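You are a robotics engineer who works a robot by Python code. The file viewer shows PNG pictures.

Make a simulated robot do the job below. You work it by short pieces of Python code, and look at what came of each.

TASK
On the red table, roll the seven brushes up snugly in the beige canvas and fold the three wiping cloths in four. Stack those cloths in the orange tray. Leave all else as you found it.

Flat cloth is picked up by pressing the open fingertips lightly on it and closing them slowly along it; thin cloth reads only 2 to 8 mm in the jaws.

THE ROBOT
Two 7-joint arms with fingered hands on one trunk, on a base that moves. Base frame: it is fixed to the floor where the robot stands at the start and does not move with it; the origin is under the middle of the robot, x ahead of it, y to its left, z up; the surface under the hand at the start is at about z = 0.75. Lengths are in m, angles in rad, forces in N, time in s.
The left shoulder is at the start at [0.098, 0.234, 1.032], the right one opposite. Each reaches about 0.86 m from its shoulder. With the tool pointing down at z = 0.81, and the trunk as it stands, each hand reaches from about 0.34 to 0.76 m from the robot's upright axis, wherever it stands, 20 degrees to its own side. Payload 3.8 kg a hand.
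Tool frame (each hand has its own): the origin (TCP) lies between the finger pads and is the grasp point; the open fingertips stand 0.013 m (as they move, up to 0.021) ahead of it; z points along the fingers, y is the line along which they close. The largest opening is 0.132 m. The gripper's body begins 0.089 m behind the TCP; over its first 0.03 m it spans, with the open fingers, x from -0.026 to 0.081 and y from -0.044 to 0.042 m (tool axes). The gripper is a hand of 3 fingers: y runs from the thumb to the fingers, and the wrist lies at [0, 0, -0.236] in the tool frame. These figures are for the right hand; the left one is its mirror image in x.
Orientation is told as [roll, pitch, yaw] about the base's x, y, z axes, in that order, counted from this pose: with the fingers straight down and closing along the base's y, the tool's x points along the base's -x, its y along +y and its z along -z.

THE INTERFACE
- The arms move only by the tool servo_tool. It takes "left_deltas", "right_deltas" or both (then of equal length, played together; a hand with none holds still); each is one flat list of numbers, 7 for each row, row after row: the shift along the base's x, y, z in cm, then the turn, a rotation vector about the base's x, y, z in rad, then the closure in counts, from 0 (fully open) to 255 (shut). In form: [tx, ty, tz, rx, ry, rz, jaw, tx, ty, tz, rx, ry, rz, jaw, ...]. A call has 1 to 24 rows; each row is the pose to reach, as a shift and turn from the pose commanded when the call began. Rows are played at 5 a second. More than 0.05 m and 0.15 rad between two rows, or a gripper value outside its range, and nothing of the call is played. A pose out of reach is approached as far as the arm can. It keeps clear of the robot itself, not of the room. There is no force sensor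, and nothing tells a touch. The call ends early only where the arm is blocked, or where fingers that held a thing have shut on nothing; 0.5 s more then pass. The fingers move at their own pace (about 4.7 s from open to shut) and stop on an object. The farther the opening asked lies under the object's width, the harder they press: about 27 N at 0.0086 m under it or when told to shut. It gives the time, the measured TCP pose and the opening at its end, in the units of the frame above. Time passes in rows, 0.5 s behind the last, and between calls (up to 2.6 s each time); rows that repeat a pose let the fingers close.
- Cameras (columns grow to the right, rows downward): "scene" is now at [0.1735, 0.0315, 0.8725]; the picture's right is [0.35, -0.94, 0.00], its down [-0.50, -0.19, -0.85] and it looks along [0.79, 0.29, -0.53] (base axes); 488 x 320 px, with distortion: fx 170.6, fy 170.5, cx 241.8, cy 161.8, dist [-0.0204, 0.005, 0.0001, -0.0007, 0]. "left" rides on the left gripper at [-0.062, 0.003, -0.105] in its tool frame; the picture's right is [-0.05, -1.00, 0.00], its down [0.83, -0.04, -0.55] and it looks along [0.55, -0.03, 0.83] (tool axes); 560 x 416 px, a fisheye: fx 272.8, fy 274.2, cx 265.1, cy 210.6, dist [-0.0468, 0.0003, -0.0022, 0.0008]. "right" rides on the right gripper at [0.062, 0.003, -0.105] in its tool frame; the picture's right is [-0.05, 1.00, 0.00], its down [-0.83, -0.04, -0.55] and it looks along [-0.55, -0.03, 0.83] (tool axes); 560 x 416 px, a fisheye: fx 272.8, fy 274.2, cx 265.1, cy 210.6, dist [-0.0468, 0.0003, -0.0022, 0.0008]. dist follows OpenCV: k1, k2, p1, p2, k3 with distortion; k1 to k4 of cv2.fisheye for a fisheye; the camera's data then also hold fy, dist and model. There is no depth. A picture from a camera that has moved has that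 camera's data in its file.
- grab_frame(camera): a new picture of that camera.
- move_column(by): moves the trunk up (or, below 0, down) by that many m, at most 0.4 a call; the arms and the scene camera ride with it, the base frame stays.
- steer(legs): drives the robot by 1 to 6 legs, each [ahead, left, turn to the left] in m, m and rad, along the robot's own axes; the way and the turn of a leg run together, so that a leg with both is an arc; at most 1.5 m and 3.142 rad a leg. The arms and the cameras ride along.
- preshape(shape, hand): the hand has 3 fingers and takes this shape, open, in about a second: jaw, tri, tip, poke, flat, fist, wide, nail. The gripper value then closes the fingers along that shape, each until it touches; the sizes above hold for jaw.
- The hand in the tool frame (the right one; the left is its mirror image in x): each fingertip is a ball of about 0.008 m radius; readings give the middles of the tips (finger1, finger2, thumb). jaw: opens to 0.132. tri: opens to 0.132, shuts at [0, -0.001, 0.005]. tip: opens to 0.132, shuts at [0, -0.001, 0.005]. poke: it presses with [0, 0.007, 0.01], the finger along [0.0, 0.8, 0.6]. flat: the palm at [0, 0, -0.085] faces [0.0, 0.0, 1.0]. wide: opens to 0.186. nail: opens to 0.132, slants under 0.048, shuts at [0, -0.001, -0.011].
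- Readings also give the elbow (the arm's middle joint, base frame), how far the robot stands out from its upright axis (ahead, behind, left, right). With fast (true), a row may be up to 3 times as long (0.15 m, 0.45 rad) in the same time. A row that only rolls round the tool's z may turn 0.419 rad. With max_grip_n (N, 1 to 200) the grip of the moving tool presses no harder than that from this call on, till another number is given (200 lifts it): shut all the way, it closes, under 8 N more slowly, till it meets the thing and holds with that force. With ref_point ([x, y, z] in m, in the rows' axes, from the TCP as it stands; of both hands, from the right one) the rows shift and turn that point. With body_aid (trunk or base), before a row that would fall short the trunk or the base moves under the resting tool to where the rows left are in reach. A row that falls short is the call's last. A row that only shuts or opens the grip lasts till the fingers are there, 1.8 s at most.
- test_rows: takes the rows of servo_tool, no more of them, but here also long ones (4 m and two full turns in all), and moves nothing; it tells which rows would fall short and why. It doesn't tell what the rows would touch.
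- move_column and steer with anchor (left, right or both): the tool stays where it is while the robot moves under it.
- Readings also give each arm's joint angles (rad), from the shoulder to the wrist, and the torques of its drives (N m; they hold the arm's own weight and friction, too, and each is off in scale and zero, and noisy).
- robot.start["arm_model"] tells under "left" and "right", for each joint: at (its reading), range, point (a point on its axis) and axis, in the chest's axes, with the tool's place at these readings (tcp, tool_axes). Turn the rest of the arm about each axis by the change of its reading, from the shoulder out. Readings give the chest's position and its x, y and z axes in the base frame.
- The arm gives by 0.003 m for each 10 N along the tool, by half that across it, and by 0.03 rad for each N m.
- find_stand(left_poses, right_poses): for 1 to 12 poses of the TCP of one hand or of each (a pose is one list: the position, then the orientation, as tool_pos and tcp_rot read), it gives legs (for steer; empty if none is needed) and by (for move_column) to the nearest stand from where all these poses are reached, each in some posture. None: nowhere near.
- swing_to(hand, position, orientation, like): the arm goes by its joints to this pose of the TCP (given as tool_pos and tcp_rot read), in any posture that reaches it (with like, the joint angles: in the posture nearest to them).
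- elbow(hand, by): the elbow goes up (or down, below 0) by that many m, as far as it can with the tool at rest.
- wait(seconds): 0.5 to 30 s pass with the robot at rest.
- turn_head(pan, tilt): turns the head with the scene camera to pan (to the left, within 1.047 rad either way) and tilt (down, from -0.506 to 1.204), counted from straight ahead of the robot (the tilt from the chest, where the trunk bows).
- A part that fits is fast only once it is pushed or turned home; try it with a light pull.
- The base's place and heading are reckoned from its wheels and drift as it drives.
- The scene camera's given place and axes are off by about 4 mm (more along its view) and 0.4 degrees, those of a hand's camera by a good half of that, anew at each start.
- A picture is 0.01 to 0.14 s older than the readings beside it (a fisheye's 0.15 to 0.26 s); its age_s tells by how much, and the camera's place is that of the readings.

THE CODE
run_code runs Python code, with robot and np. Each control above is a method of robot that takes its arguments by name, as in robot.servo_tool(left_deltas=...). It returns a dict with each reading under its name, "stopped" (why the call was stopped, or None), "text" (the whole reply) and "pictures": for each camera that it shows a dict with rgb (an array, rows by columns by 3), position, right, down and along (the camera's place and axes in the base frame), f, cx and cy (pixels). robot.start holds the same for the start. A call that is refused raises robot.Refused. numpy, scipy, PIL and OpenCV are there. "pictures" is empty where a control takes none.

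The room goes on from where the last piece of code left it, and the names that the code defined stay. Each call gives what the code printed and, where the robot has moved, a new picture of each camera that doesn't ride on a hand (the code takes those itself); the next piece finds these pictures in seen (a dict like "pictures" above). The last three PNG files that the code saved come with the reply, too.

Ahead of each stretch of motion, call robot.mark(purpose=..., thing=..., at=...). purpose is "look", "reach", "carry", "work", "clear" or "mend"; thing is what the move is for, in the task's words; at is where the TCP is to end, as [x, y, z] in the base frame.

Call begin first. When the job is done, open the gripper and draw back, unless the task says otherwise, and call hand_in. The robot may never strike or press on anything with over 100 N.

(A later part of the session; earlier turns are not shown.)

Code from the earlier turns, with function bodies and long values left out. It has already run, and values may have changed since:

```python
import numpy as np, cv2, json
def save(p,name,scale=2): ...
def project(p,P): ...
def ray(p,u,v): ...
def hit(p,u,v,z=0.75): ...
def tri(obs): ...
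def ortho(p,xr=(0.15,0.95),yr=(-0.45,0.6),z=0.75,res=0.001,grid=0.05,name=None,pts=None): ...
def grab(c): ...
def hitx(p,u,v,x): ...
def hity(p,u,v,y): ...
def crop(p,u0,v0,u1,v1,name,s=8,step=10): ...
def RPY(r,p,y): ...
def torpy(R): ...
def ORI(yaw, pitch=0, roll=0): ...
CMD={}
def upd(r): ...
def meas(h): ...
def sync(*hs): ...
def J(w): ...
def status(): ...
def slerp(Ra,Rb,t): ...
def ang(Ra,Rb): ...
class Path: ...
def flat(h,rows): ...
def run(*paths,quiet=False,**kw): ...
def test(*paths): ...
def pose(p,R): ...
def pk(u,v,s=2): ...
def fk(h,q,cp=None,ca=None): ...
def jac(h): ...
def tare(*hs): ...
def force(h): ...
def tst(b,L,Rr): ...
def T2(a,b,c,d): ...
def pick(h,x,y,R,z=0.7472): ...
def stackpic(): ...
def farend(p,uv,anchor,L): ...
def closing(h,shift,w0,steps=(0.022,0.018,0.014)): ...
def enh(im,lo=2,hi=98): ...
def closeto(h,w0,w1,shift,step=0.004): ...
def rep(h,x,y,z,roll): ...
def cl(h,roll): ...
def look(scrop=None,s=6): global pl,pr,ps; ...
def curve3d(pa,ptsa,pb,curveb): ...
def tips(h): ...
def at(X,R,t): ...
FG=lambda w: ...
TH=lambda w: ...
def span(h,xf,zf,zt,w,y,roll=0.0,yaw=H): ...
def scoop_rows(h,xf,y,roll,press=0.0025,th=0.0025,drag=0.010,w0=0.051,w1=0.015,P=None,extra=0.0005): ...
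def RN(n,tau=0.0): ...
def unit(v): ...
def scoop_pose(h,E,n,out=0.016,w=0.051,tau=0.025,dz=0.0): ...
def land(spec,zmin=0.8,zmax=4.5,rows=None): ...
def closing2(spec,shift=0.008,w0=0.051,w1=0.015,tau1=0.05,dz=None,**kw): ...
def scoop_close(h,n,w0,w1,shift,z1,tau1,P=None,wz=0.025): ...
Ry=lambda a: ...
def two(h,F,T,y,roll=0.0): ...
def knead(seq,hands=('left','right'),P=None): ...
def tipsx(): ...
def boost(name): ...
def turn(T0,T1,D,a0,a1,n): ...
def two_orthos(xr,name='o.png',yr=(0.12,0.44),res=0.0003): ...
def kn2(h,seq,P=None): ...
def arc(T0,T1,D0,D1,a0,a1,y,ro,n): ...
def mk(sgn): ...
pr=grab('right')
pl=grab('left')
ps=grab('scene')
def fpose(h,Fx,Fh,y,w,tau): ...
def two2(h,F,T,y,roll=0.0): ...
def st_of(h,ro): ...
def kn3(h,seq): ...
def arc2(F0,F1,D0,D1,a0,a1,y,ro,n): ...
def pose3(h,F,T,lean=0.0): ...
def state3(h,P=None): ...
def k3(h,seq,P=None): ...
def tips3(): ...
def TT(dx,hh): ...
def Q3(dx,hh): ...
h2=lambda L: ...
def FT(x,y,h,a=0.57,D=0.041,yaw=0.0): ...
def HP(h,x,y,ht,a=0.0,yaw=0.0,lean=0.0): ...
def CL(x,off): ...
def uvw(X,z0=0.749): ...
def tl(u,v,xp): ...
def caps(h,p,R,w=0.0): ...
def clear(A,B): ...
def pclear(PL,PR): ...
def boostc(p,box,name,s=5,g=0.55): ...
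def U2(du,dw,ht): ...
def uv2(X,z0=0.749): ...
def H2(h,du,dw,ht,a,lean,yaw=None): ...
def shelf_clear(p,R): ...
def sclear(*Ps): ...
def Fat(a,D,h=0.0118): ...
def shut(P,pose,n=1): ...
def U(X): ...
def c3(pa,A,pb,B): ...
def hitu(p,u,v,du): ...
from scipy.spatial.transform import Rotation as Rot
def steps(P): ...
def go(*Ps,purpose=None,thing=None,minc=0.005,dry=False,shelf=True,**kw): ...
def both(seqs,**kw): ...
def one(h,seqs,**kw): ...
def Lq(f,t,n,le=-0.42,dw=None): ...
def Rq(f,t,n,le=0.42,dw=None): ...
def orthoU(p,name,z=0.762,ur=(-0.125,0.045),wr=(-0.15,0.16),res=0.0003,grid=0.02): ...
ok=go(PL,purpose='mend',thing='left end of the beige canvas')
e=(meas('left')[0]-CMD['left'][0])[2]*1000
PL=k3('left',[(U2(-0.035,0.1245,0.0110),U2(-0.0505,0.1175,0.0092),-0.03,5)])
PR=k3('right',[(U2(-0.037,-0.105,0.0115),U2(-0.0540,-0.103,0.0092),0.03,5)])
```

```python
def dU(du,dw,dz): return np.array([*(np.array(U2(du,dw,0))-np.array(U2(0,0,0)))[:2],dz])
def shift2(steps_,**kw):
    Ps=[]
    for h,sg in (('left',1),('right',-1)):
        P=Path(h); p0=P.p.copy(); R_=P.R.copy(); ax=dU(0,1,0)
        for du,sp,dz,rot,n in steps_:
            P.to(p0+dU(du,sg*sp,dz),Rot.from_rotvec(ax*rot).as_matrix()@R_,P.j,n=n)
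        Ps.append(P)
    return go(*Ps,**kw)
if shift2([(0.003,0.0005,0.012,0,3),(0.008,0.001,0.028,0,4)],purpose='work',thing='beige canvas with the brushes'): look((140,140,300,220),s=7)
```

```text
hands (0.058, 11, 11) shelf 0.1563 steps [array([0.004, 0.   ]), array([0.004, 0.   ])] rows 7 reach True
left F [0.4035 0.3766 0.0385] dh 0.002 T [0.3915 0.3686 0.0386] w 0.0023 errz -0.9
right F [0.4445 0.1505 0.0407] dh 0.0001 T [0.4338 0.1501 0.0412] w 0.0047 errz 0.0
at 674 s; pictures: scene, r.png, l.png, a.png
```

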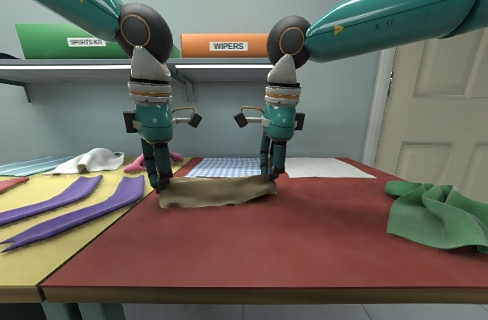

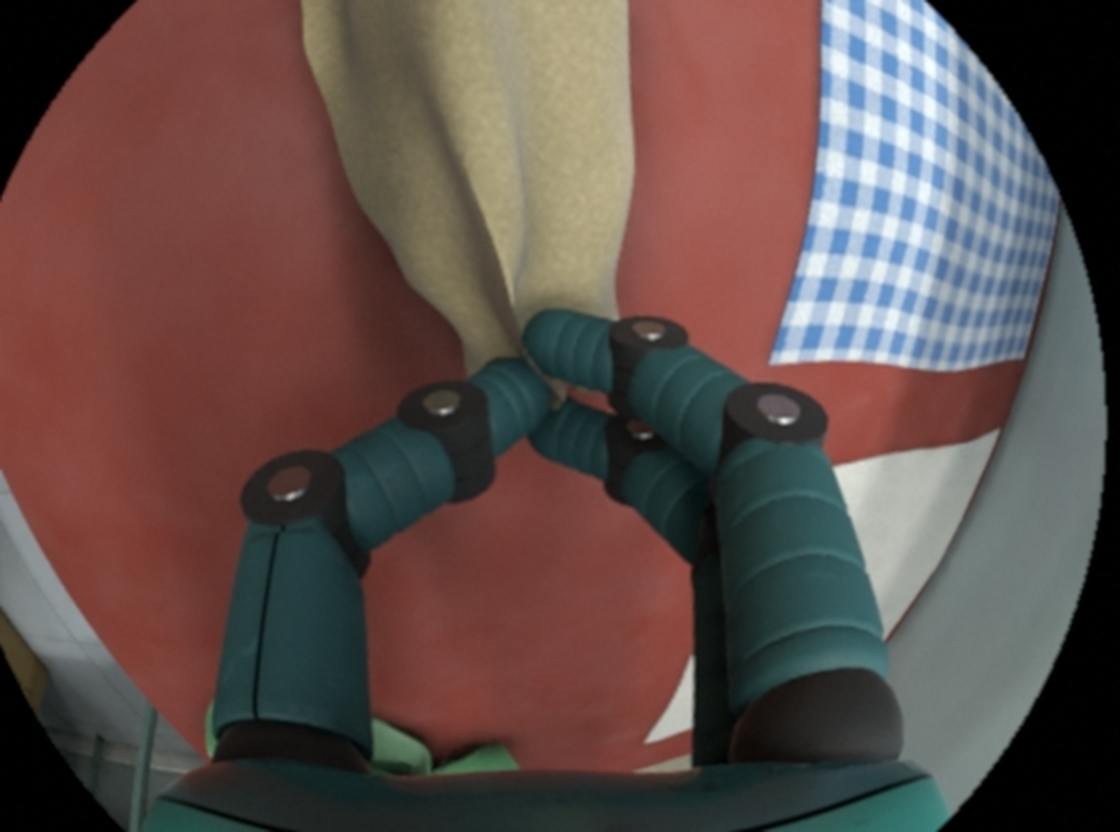

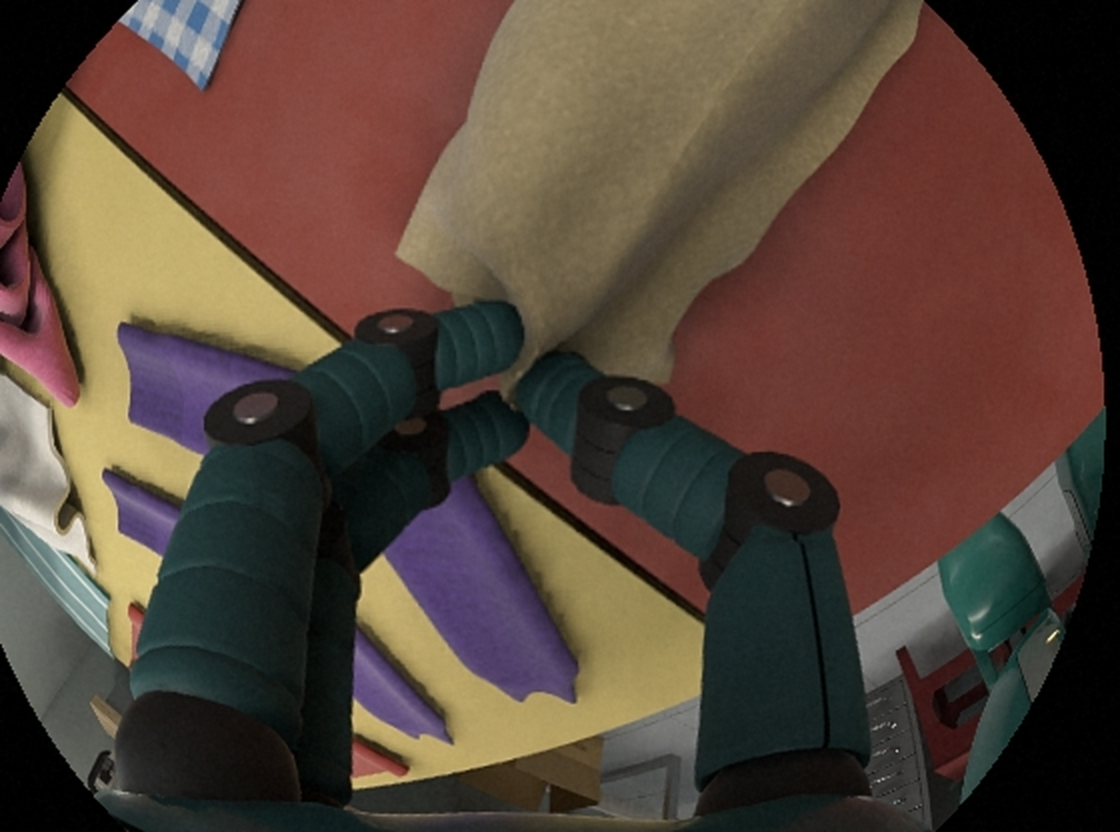

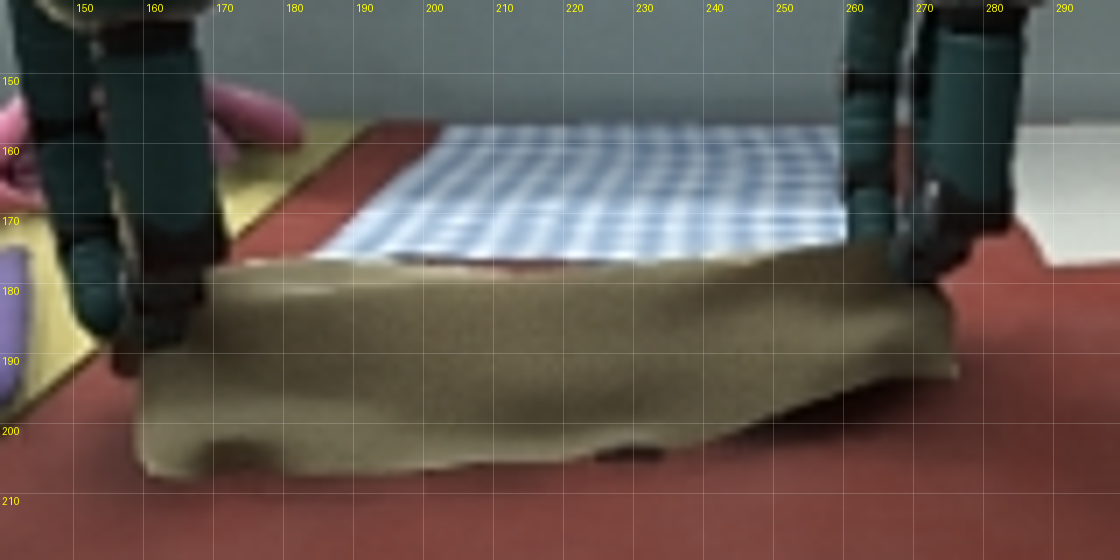

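```python
if shift2([(0.003,0.0,0.020,0,5)],purpose='work',thing='beige canvas with the brushes'): look((140,140,300,220),s=7)
```

```text
hands (0.0596, 11, 11) shelf 0.1502 steps [array([0.004, 0.   ]), array([0.004, 0.   ])] rows 5 reach True
left F [0.4064 0.3768 0.0588] dh 0.002 T [0.3945 0.3688 0.0588] w 0.0014 errz -0.6
right F [0.4469 0.1511 0.0609] dh 0.0001 T [0.4362 0.1507 0.0614] w 0.0047 errz 0.2
at 676 s; pictures: scene, r.png, l.png, a.png
```

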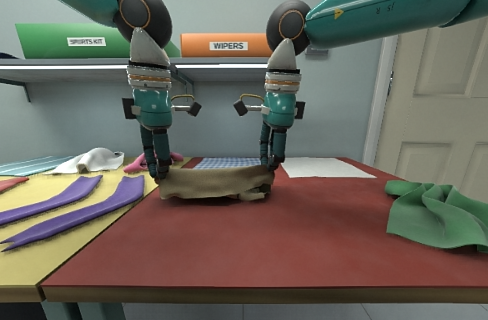

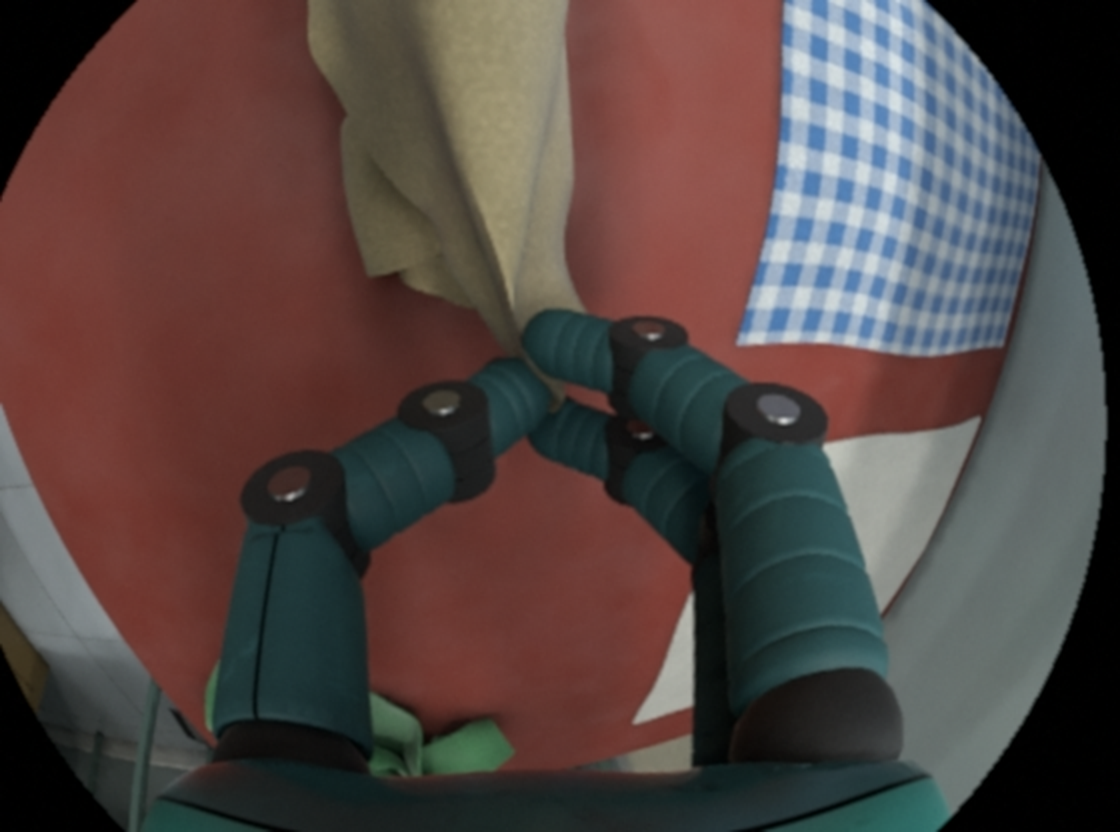

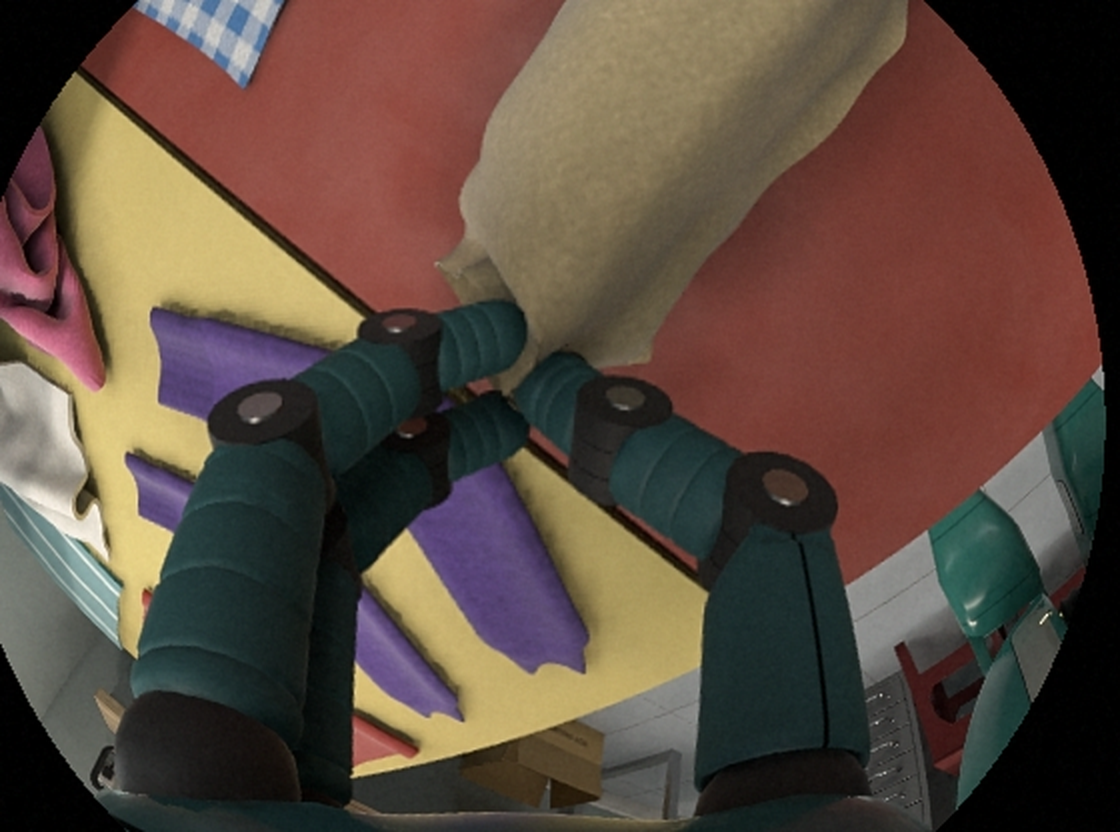

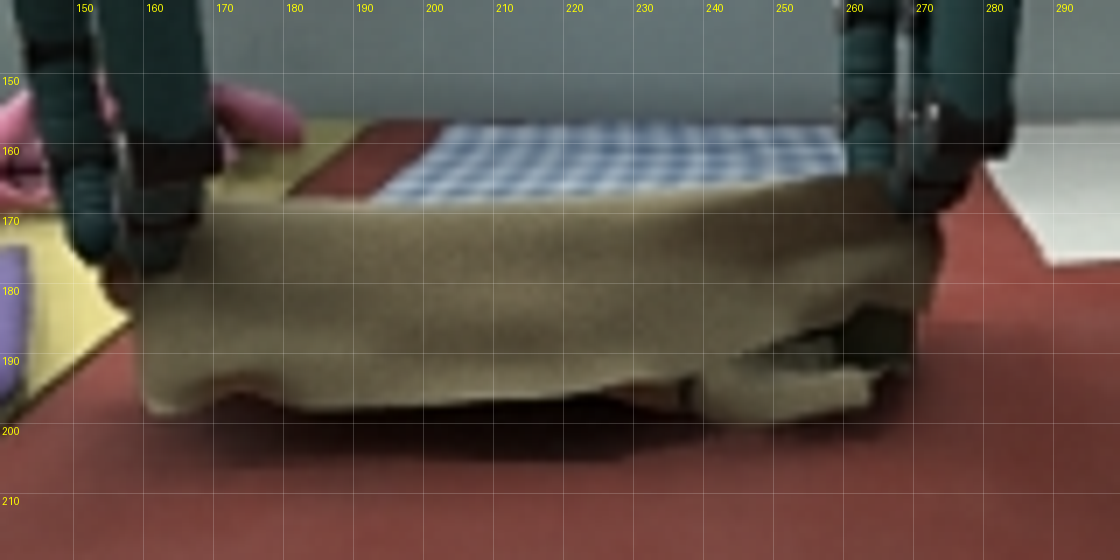

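```python
crop(ps,215,160,285,210,'c1.png',s=16,step=5); boostc(pr,(150,20,300,180),'c2.png',s=7,g=0.8)
for nm,a,b in [('corner',(368,276),(263.5,197.5)),('c2',(400,275),(264,192.5)),('j',(345,118),(239,193))]:
    X,e=tri([(pr,*h2([a])[0]),(ps,*b)]); print(nm,U(X),np.round(e,4))
print([U(hit(pr,*q,0.754)) for q in h2([(345,118),(342,180),(368,276),(400,272),(405,285),(475,310),(580,305),(566,250),(572,160),(568,20)])])
print([U(hit(ps,*q,0.753)) for q in [(239,198),(247,200.5),(263.5,198),(270,192)]])
```

```text
corner [-0.069, -0.08, 0.008] [0.004 0.004]
c2 [-0.059, -0.082, 0.014] [0.0025 0.0025]
j [-0.063, -0.031, 0.018] [0.0041 0.0041]
[[-0.065, -0.034, 0.005], [-0.07, -0.053, 0.005], [-0.07, -0.085, 0.005], [-0.06, -0.086, 0.005], [-0.06, -0.091, 0.005], [-0.04, -0.105, 0.005], [-0.006, -0.112, 0.005], [-0.008, -0.092, 0.005], [-0.001, -0.063, 0.005], [0.005, -0.017, 0.005]]
[[-0.055, -0.028, 0.004], [-0.069, -0.042, 0.004], [-0.065, -0.077, 0.004], [-0.039, -0.101, 0.004]]
at 676 s; pictures: c1.png, c2.png
```

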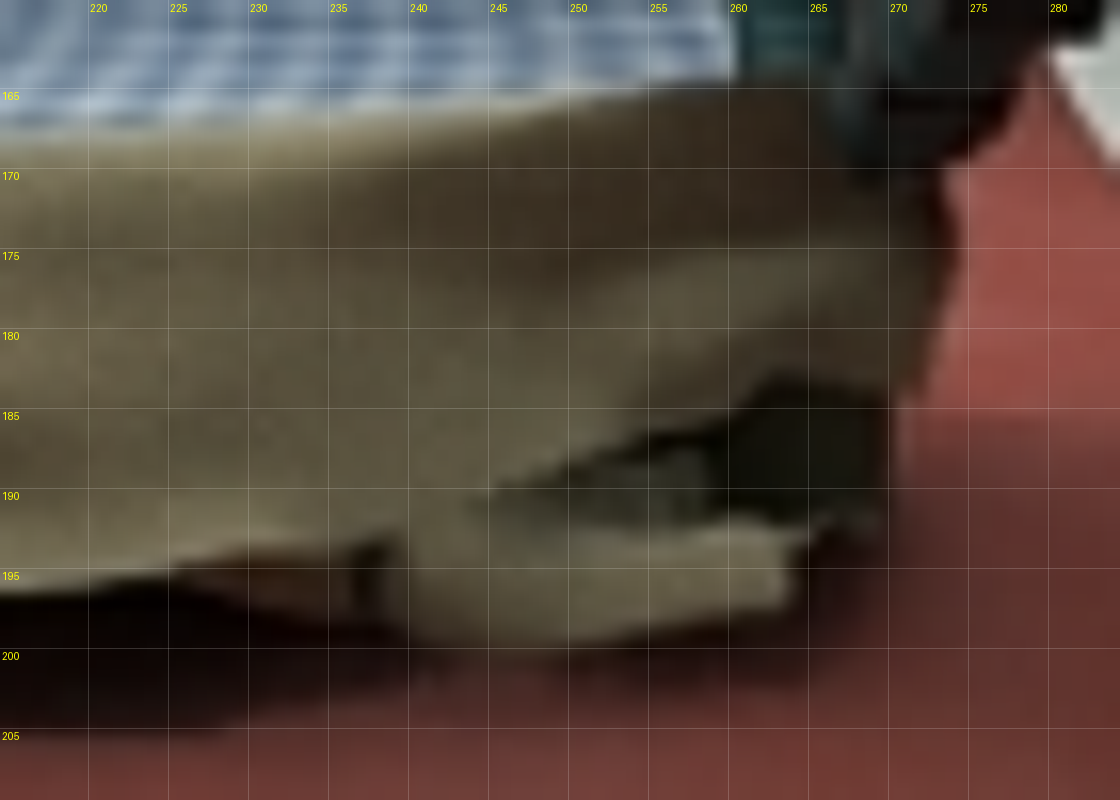

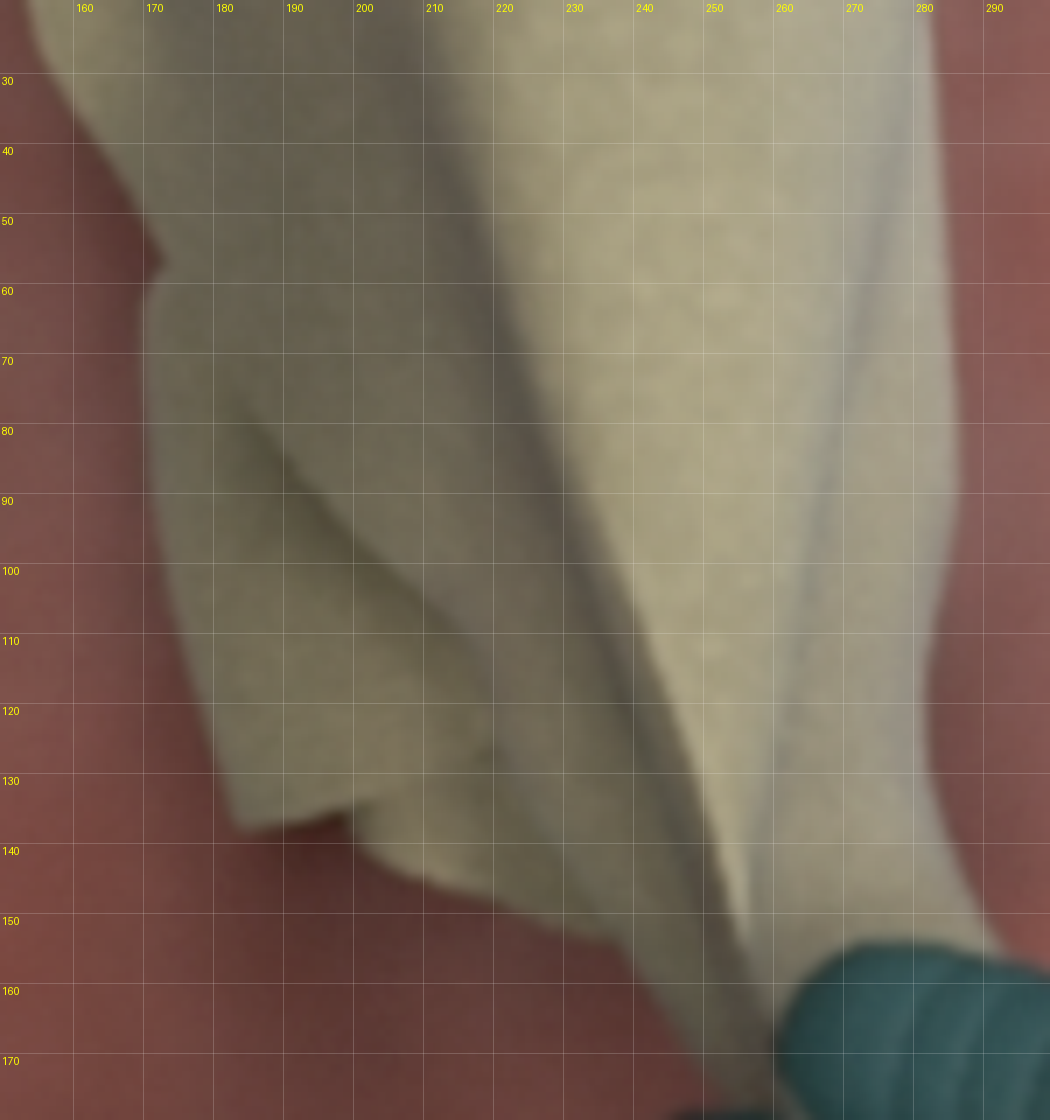

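```python
s=state3('right'); q=uv2((s[0:3]+s[3:6])/2,0); print(q)
PR=Path('right'); p0=PR.p.copy()
PR.to(p0+dU(-0.010,0.001,-0.020),PR.R,n=3); PR.to(p0+dU(-0.022,0.003,-0.044),PR.R,n=4)
s=state3('right',PR); F=uv2(s[0:3],0);T=uv2(s[3:6],0); print(F,T)
k3('right',[(U2(F[0]+0.002,F[1],F[2]),U2(T[0]-0.014,T[1],T[2]-0.002),0.03,3),(U2(-0.046,-0.098,0.042),U2(-0.082,-0.096,0.038),0.03,3),(U2(-0.050,-0.072,0.040),U2(-0.086,-0.069,0.036),0.03,3)],PR)
PL=Path('left'); PL.to(PL.p+dU(-0.004,-0.001,-0.018),PL.R,n=7)
if go(PR,PL,purpose='mend',thing='right end of the beige canvas'): look((140,140,300,220),s=7)
```

```text
[-0.0345 -0.105   0.0584]
[-0.0481 -0.103   0.0155] [-0.0649 -0.101   0.0132]
hands (0.0395, 11, 11) shelf 0.1552 steps [array([0.009, 0.036]), array([0.003, 0.   ])] rows 16 reach True
left F [0.4028 0.3758 0.0405] dh 0.002 T [0.3908 0.3679 0.0406] w 0.0013 errz -0.9
right F [0.4182 0.1802 0.0411] dh 0.0018 T [0.3836 0.176  0.0359] w 0.0184 errz 0.4
at 679 s; pictures: scene, r.png, l.png, a.png
```

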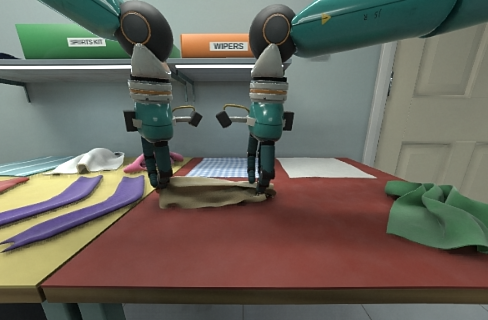

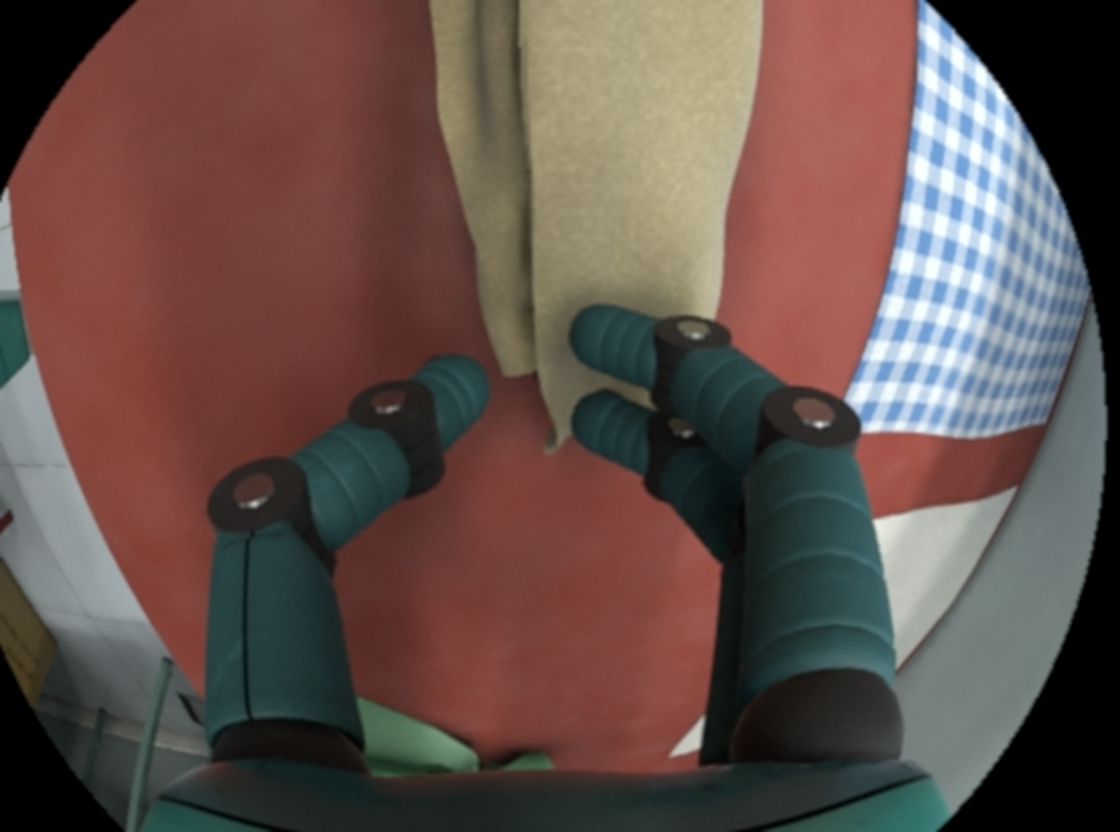

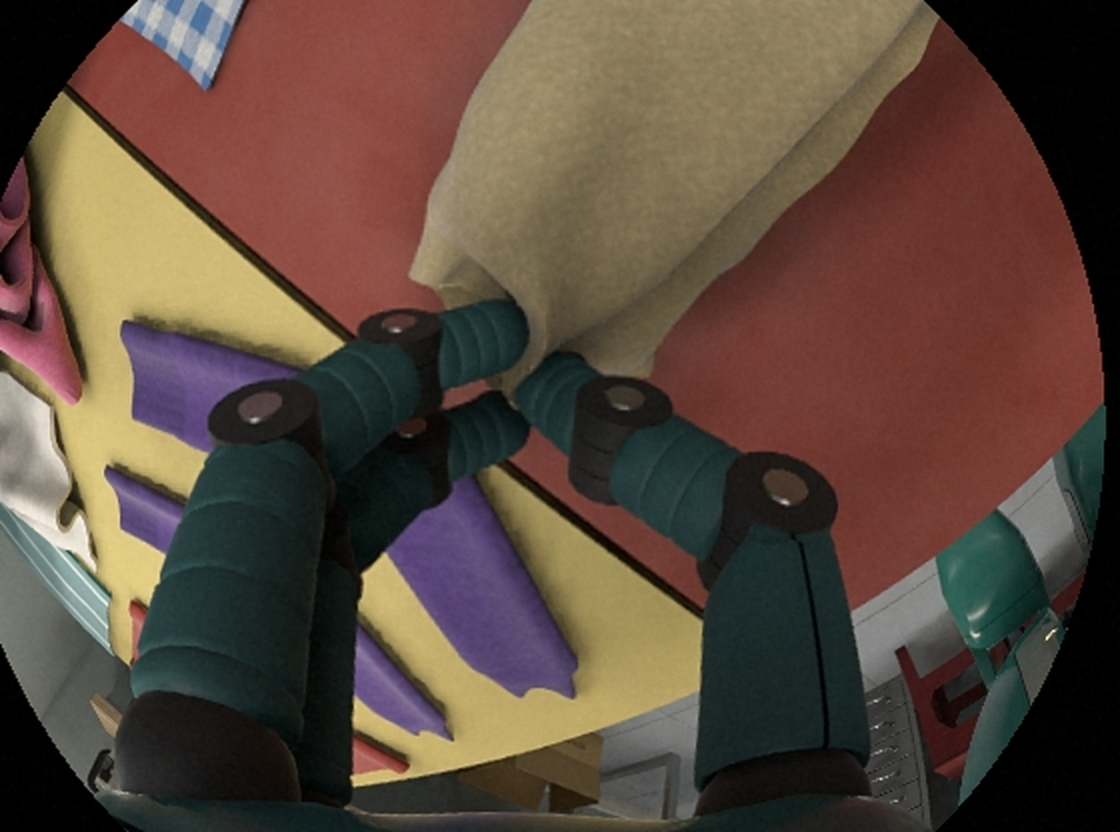

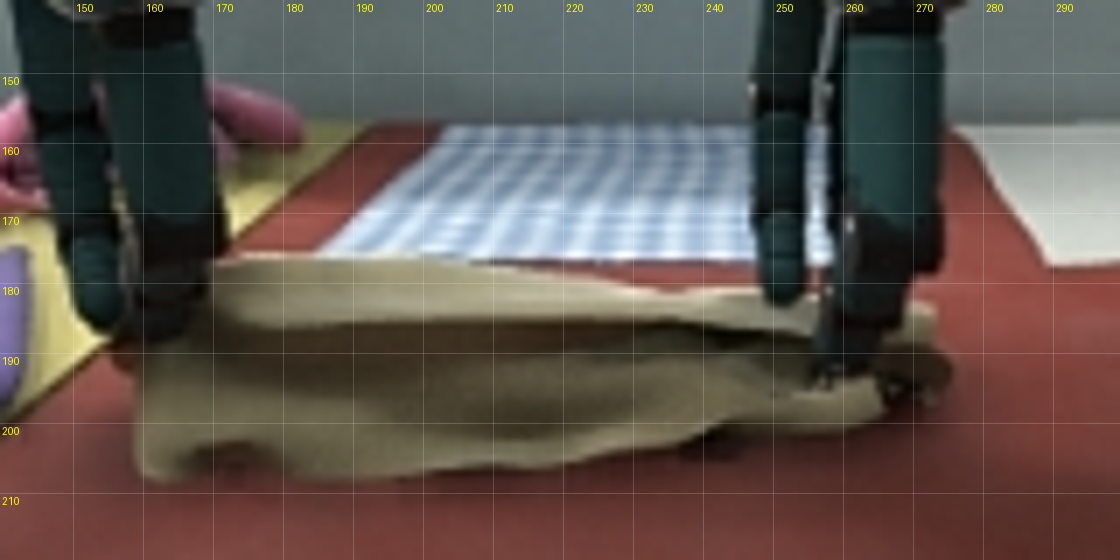

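```python
print('ridge',c3(pr,h2([(520,20),(527,150),(533,290),(540,380),(550,445)]),ps,[(175,186),(200,185),(230,184.8),(245,186),(255,187.5),(268,188),(274,190)]))
print('loop',[U(hit(pr,*q,0.757)) for q in h2([(432,10),(440,120),(475,245),(482,310),(503,374),(535,373)])])
print('front',[U(hit(pr,*q,0.763)) for q in h2([(762,10),(745,130),(725,220),(718,310)])])
print('frontL',[U(hit(pl,*q,0.763)) for q in h2([(528,5),(470,100),(430,205),(412,275)])])
crop(ps,215,170,285,210,'c1.png',s=16,step=5)
```

```text
ridge [[-0.057, 0.011, 0.037], [-0.06, -0.018, 0.035], [-0.062, -0.052, 0.03], [-0.064, -0.078, 0.026], [-0.063, -0.101, 0.02]]
loop [[-0.074, 0.023, 0.008], [-0.077, -0.008, 0.008], [-0.074, -0.044, 0.008], [-0.075, -0.063, 0.008], [-0.072, -0.084, 0.008], [-0.063, -0.085, 0.008]]
front [[0.015, 0.02, 0.014], [0.004, -0.018, 0.014], [-0.004, -0.045, 0.014], [-0.006, -0.072, 0.014]]
frontL [[0.011, 0.045, 0.014], [0.013, 0.074, 0.014], [0.01, 0.104, 0.014], [0.007, 0.124, 0.014]]
at 679 s; pictures: c1.png
```

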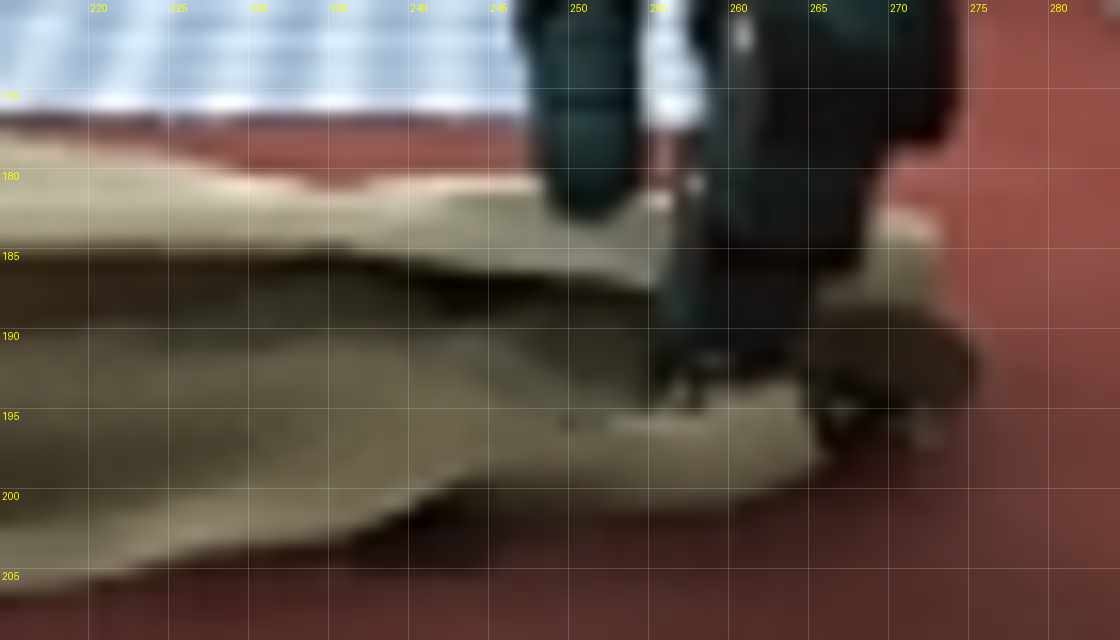

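```python
ok=go(k3('right',[(U2(-0.049,-0.073,0.022),U2(-0.087,-0.070,0.011),0.03,4)]),purpose='reach',thing='right end of the beige canvas')
for hF in (0.018,0.0145):
    e=(meas('right')[0]-CMD['right'][0])[2]*1000
    if ok and e<1.2: ok=go(k3('right',[(U2(-0.050,-0.073,hF),U2(-0.087,-0.070,0.0082),0.03,2)]))
look((215,160,300,215),s=12)
```

```text
hands (0.0429, 11, 11) shelf 0.1869 steps [array([0.005, 0.045])] rows 4 reach True
left F [0.4022 0.3756 0.0405] dh 0.002 T [0.3902 0.3676 0.0406] w 0.0013 errz -0.9
right F [0.4195 0.1796 0.0225] dh 0.0006 T [0.3819 0.1751 0.0112] w 0.022 errz -0.4
hands (0.055, 11, 11) shelf 0.2145 steps [array([0.002, 0.011])] rows 2 reach True
left F [0.402  0.3754 0.0408] dh 0.002 T [0.39   0.3675 0.0409] w 0.0013 errz -0.6
right F [0.4188 0.179  0.0195] dh 0.0006 T [0.3822 0.1749 0.0099] w 0.0214 errz 1.5
at 681 s; pictures: scene, r.png, l.png, a.png
```

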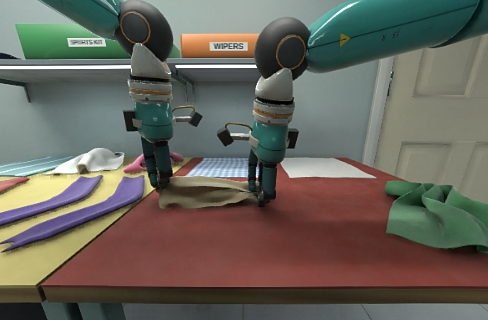

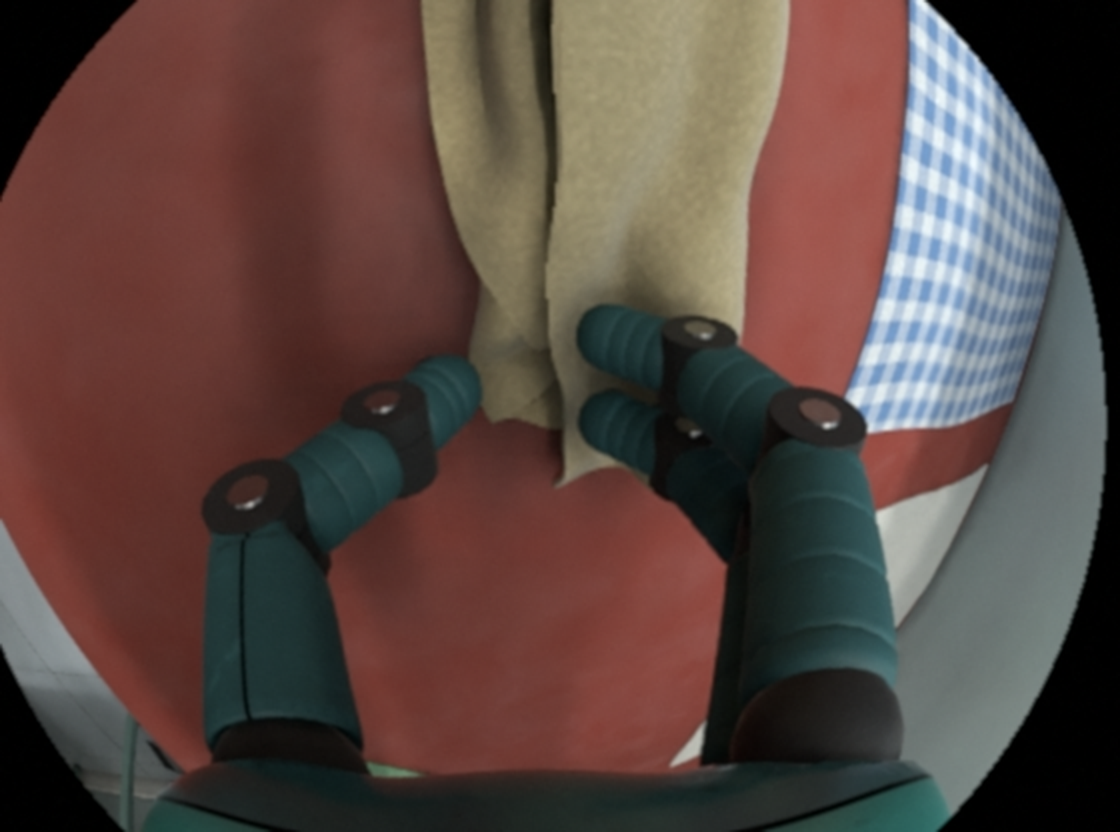

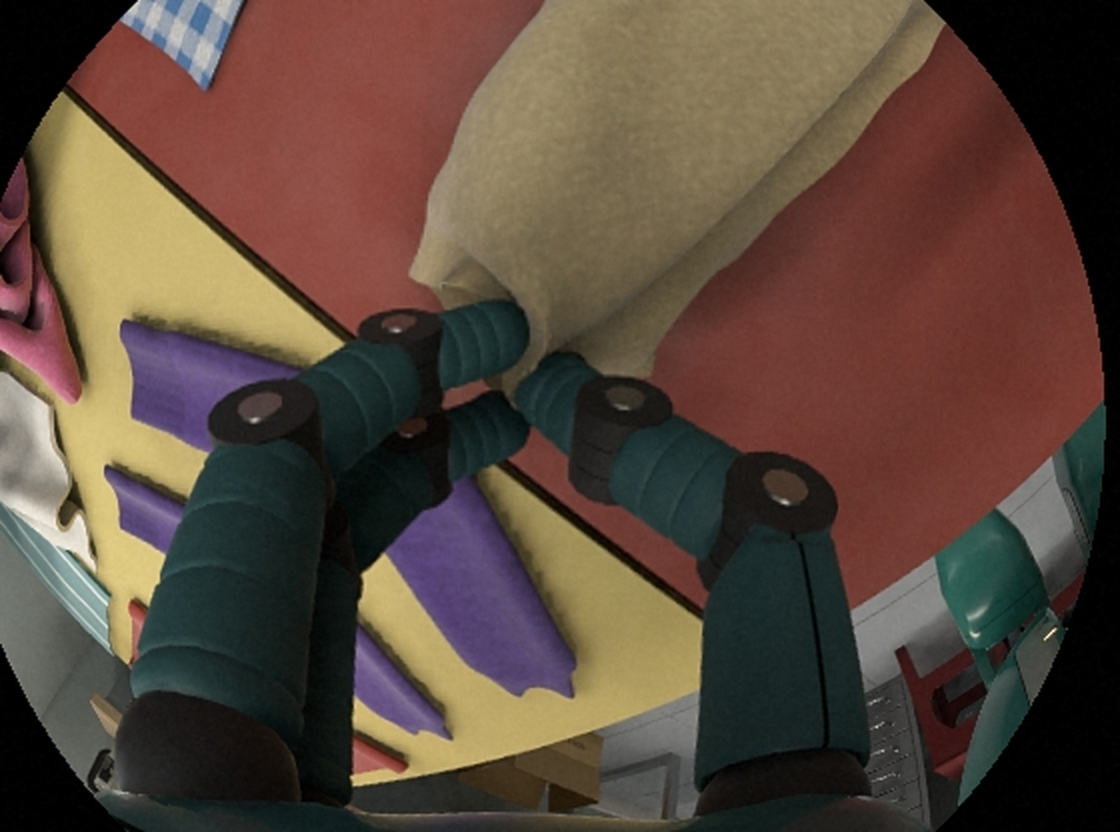

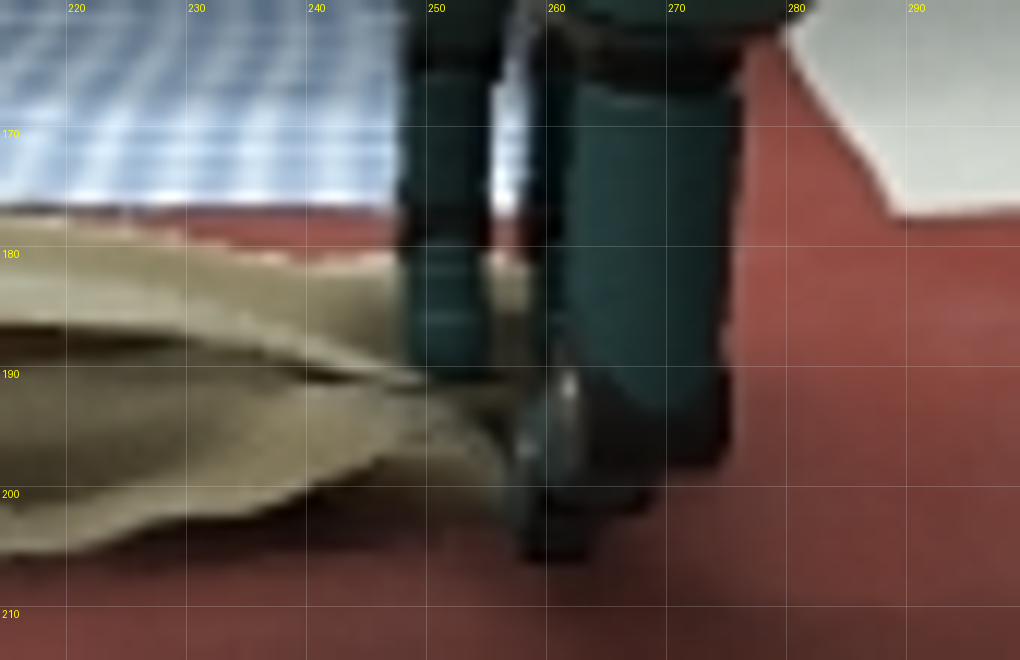

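```python
PR=k3('right',[(U2(-0.050,-0.073,0.0182),U2(-0.076,-0.0705,0.0080),0.03,3),(U2(-0.051,-0.073,0.0182),U2(-0.0665,-0.0715,0.0125),0.03,3)]); PR.hold(3,255)
if go(PR,purpose='reach',thing='right end of the beige canvas'): look((215,160,300,215),s=12)
```

```text
hands (0.0565, 11, 11) shelf 0.2209 steps [array([0.002, 0.053])] rows 9 reach True
left F [0.402  0.3754 0.0408] dh 0.002 T [0.39   0.3674 0.0409] w 0.0013 errz -0.6
right F [0.4156 0.1784 0.0204] dh 0.0025 T [0.4044 0.1765 0.0182] w 0.0068 errz 0.3
at 683 s; pictures: scene, r.png, l.png, a.png
```

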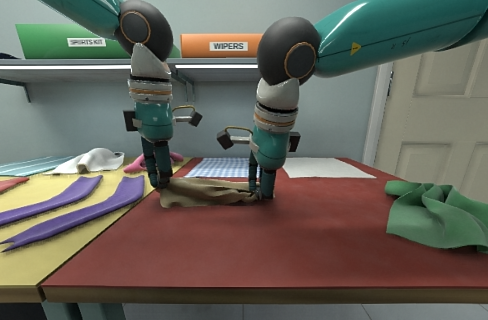

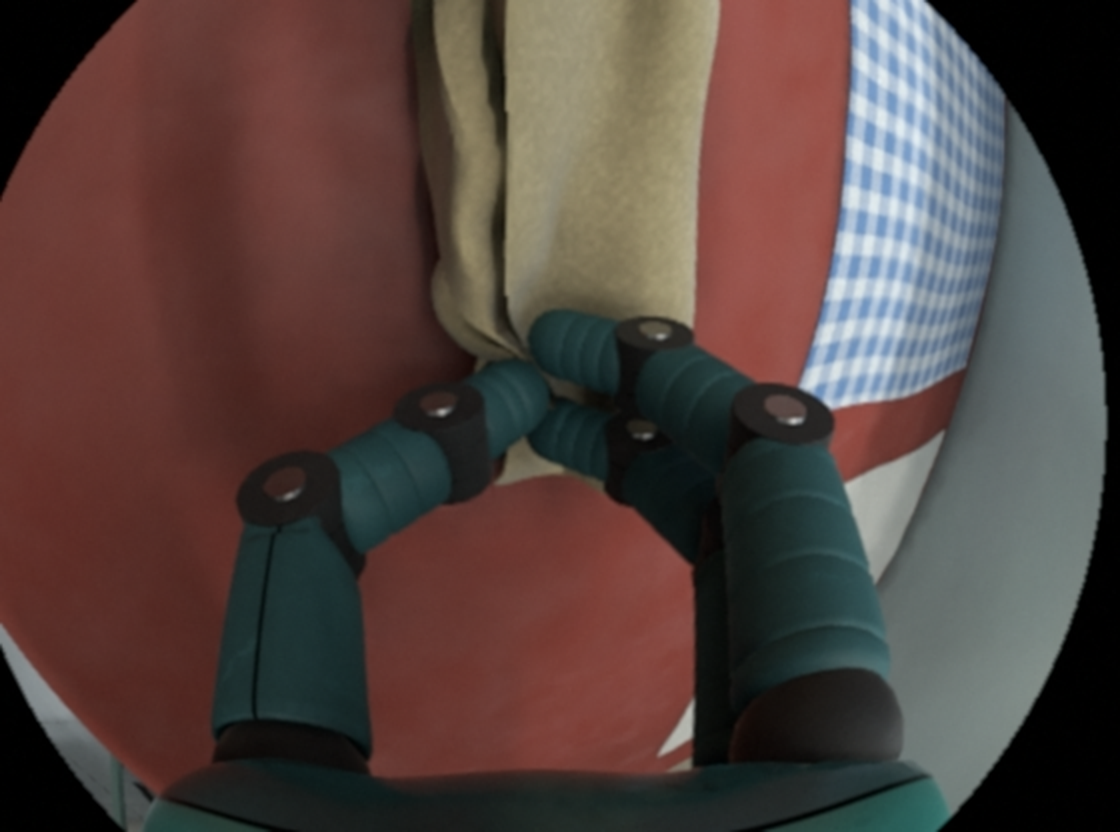

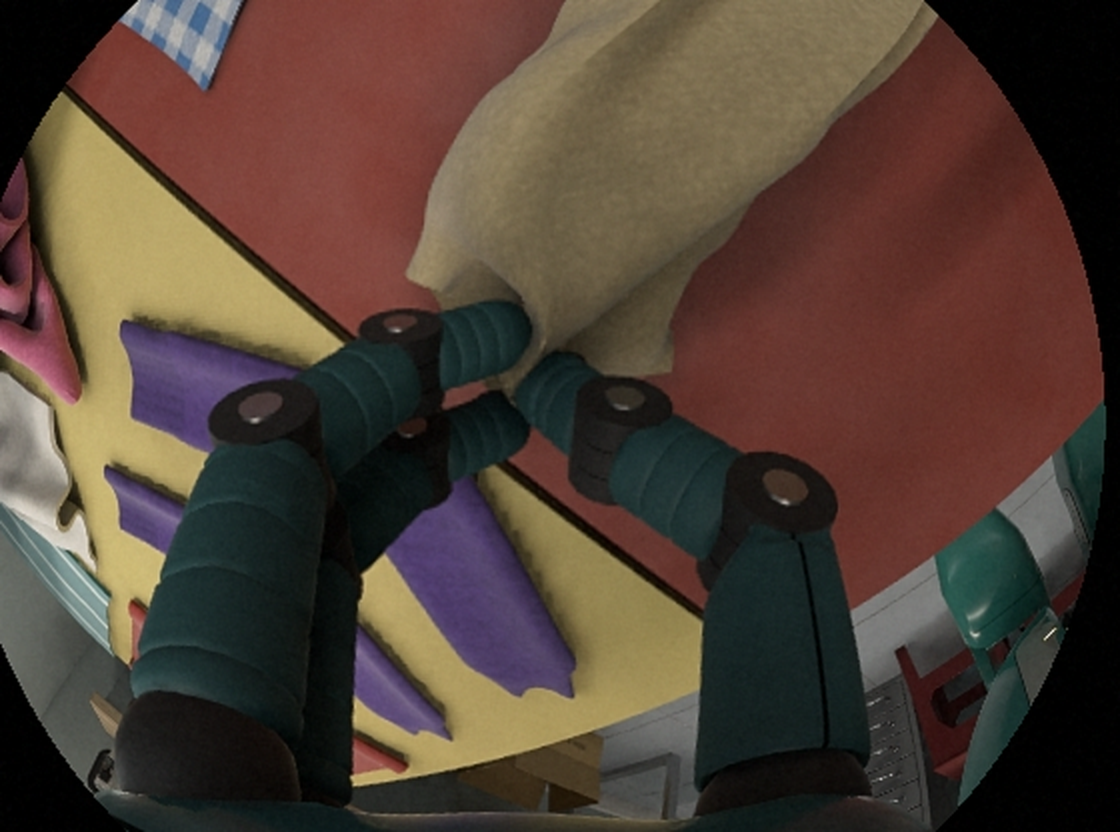

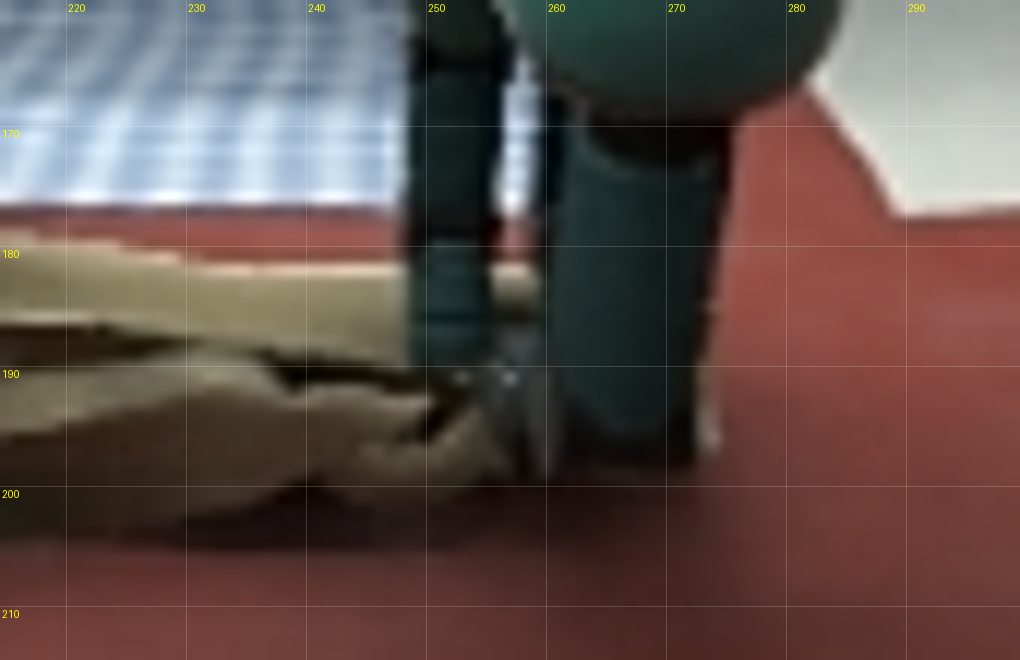

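```python
PR=Path('right'); R1=H2('right',0,0,0,0.0,0.03)[1]
for q in [(-0.050,-0.073,0.032,-0.2),(-0.040,-0.074,0.046,-0.1),(-0.034,-0.075,0.058,0.0)]:
    shut(PR,H2('right',q[0],q[1],q[2],q[3],0.03),3)
PL=Path('left'); PL.hold(3); PL.to(PL.p+dU(0.004,0.001,0.016),PL.R,n=6)
if go(PR,PL,purpose='work',thing='beige canvas with the brushes'): look((140,140,300,220),s=7)
```

```text
hands (0.0311, 11, 11) shelf 0.1244 steps [array([0.007, 0.06 ]), array([0.003, 0.   ])] rows 9 reach True
left F [0.4065 0.377  0.057 ] dh 0.002 T [0.3945 0.369  0.057 ] w 0.0013 errz -0.4
right F [0.4414 0.1813 0.0601] dh 0.0001 T [0.4311 0.1786 0.0622] w 0.0049 errz 0.1
at 685 s; pictures: scene, r.png, l.png, a.png
```

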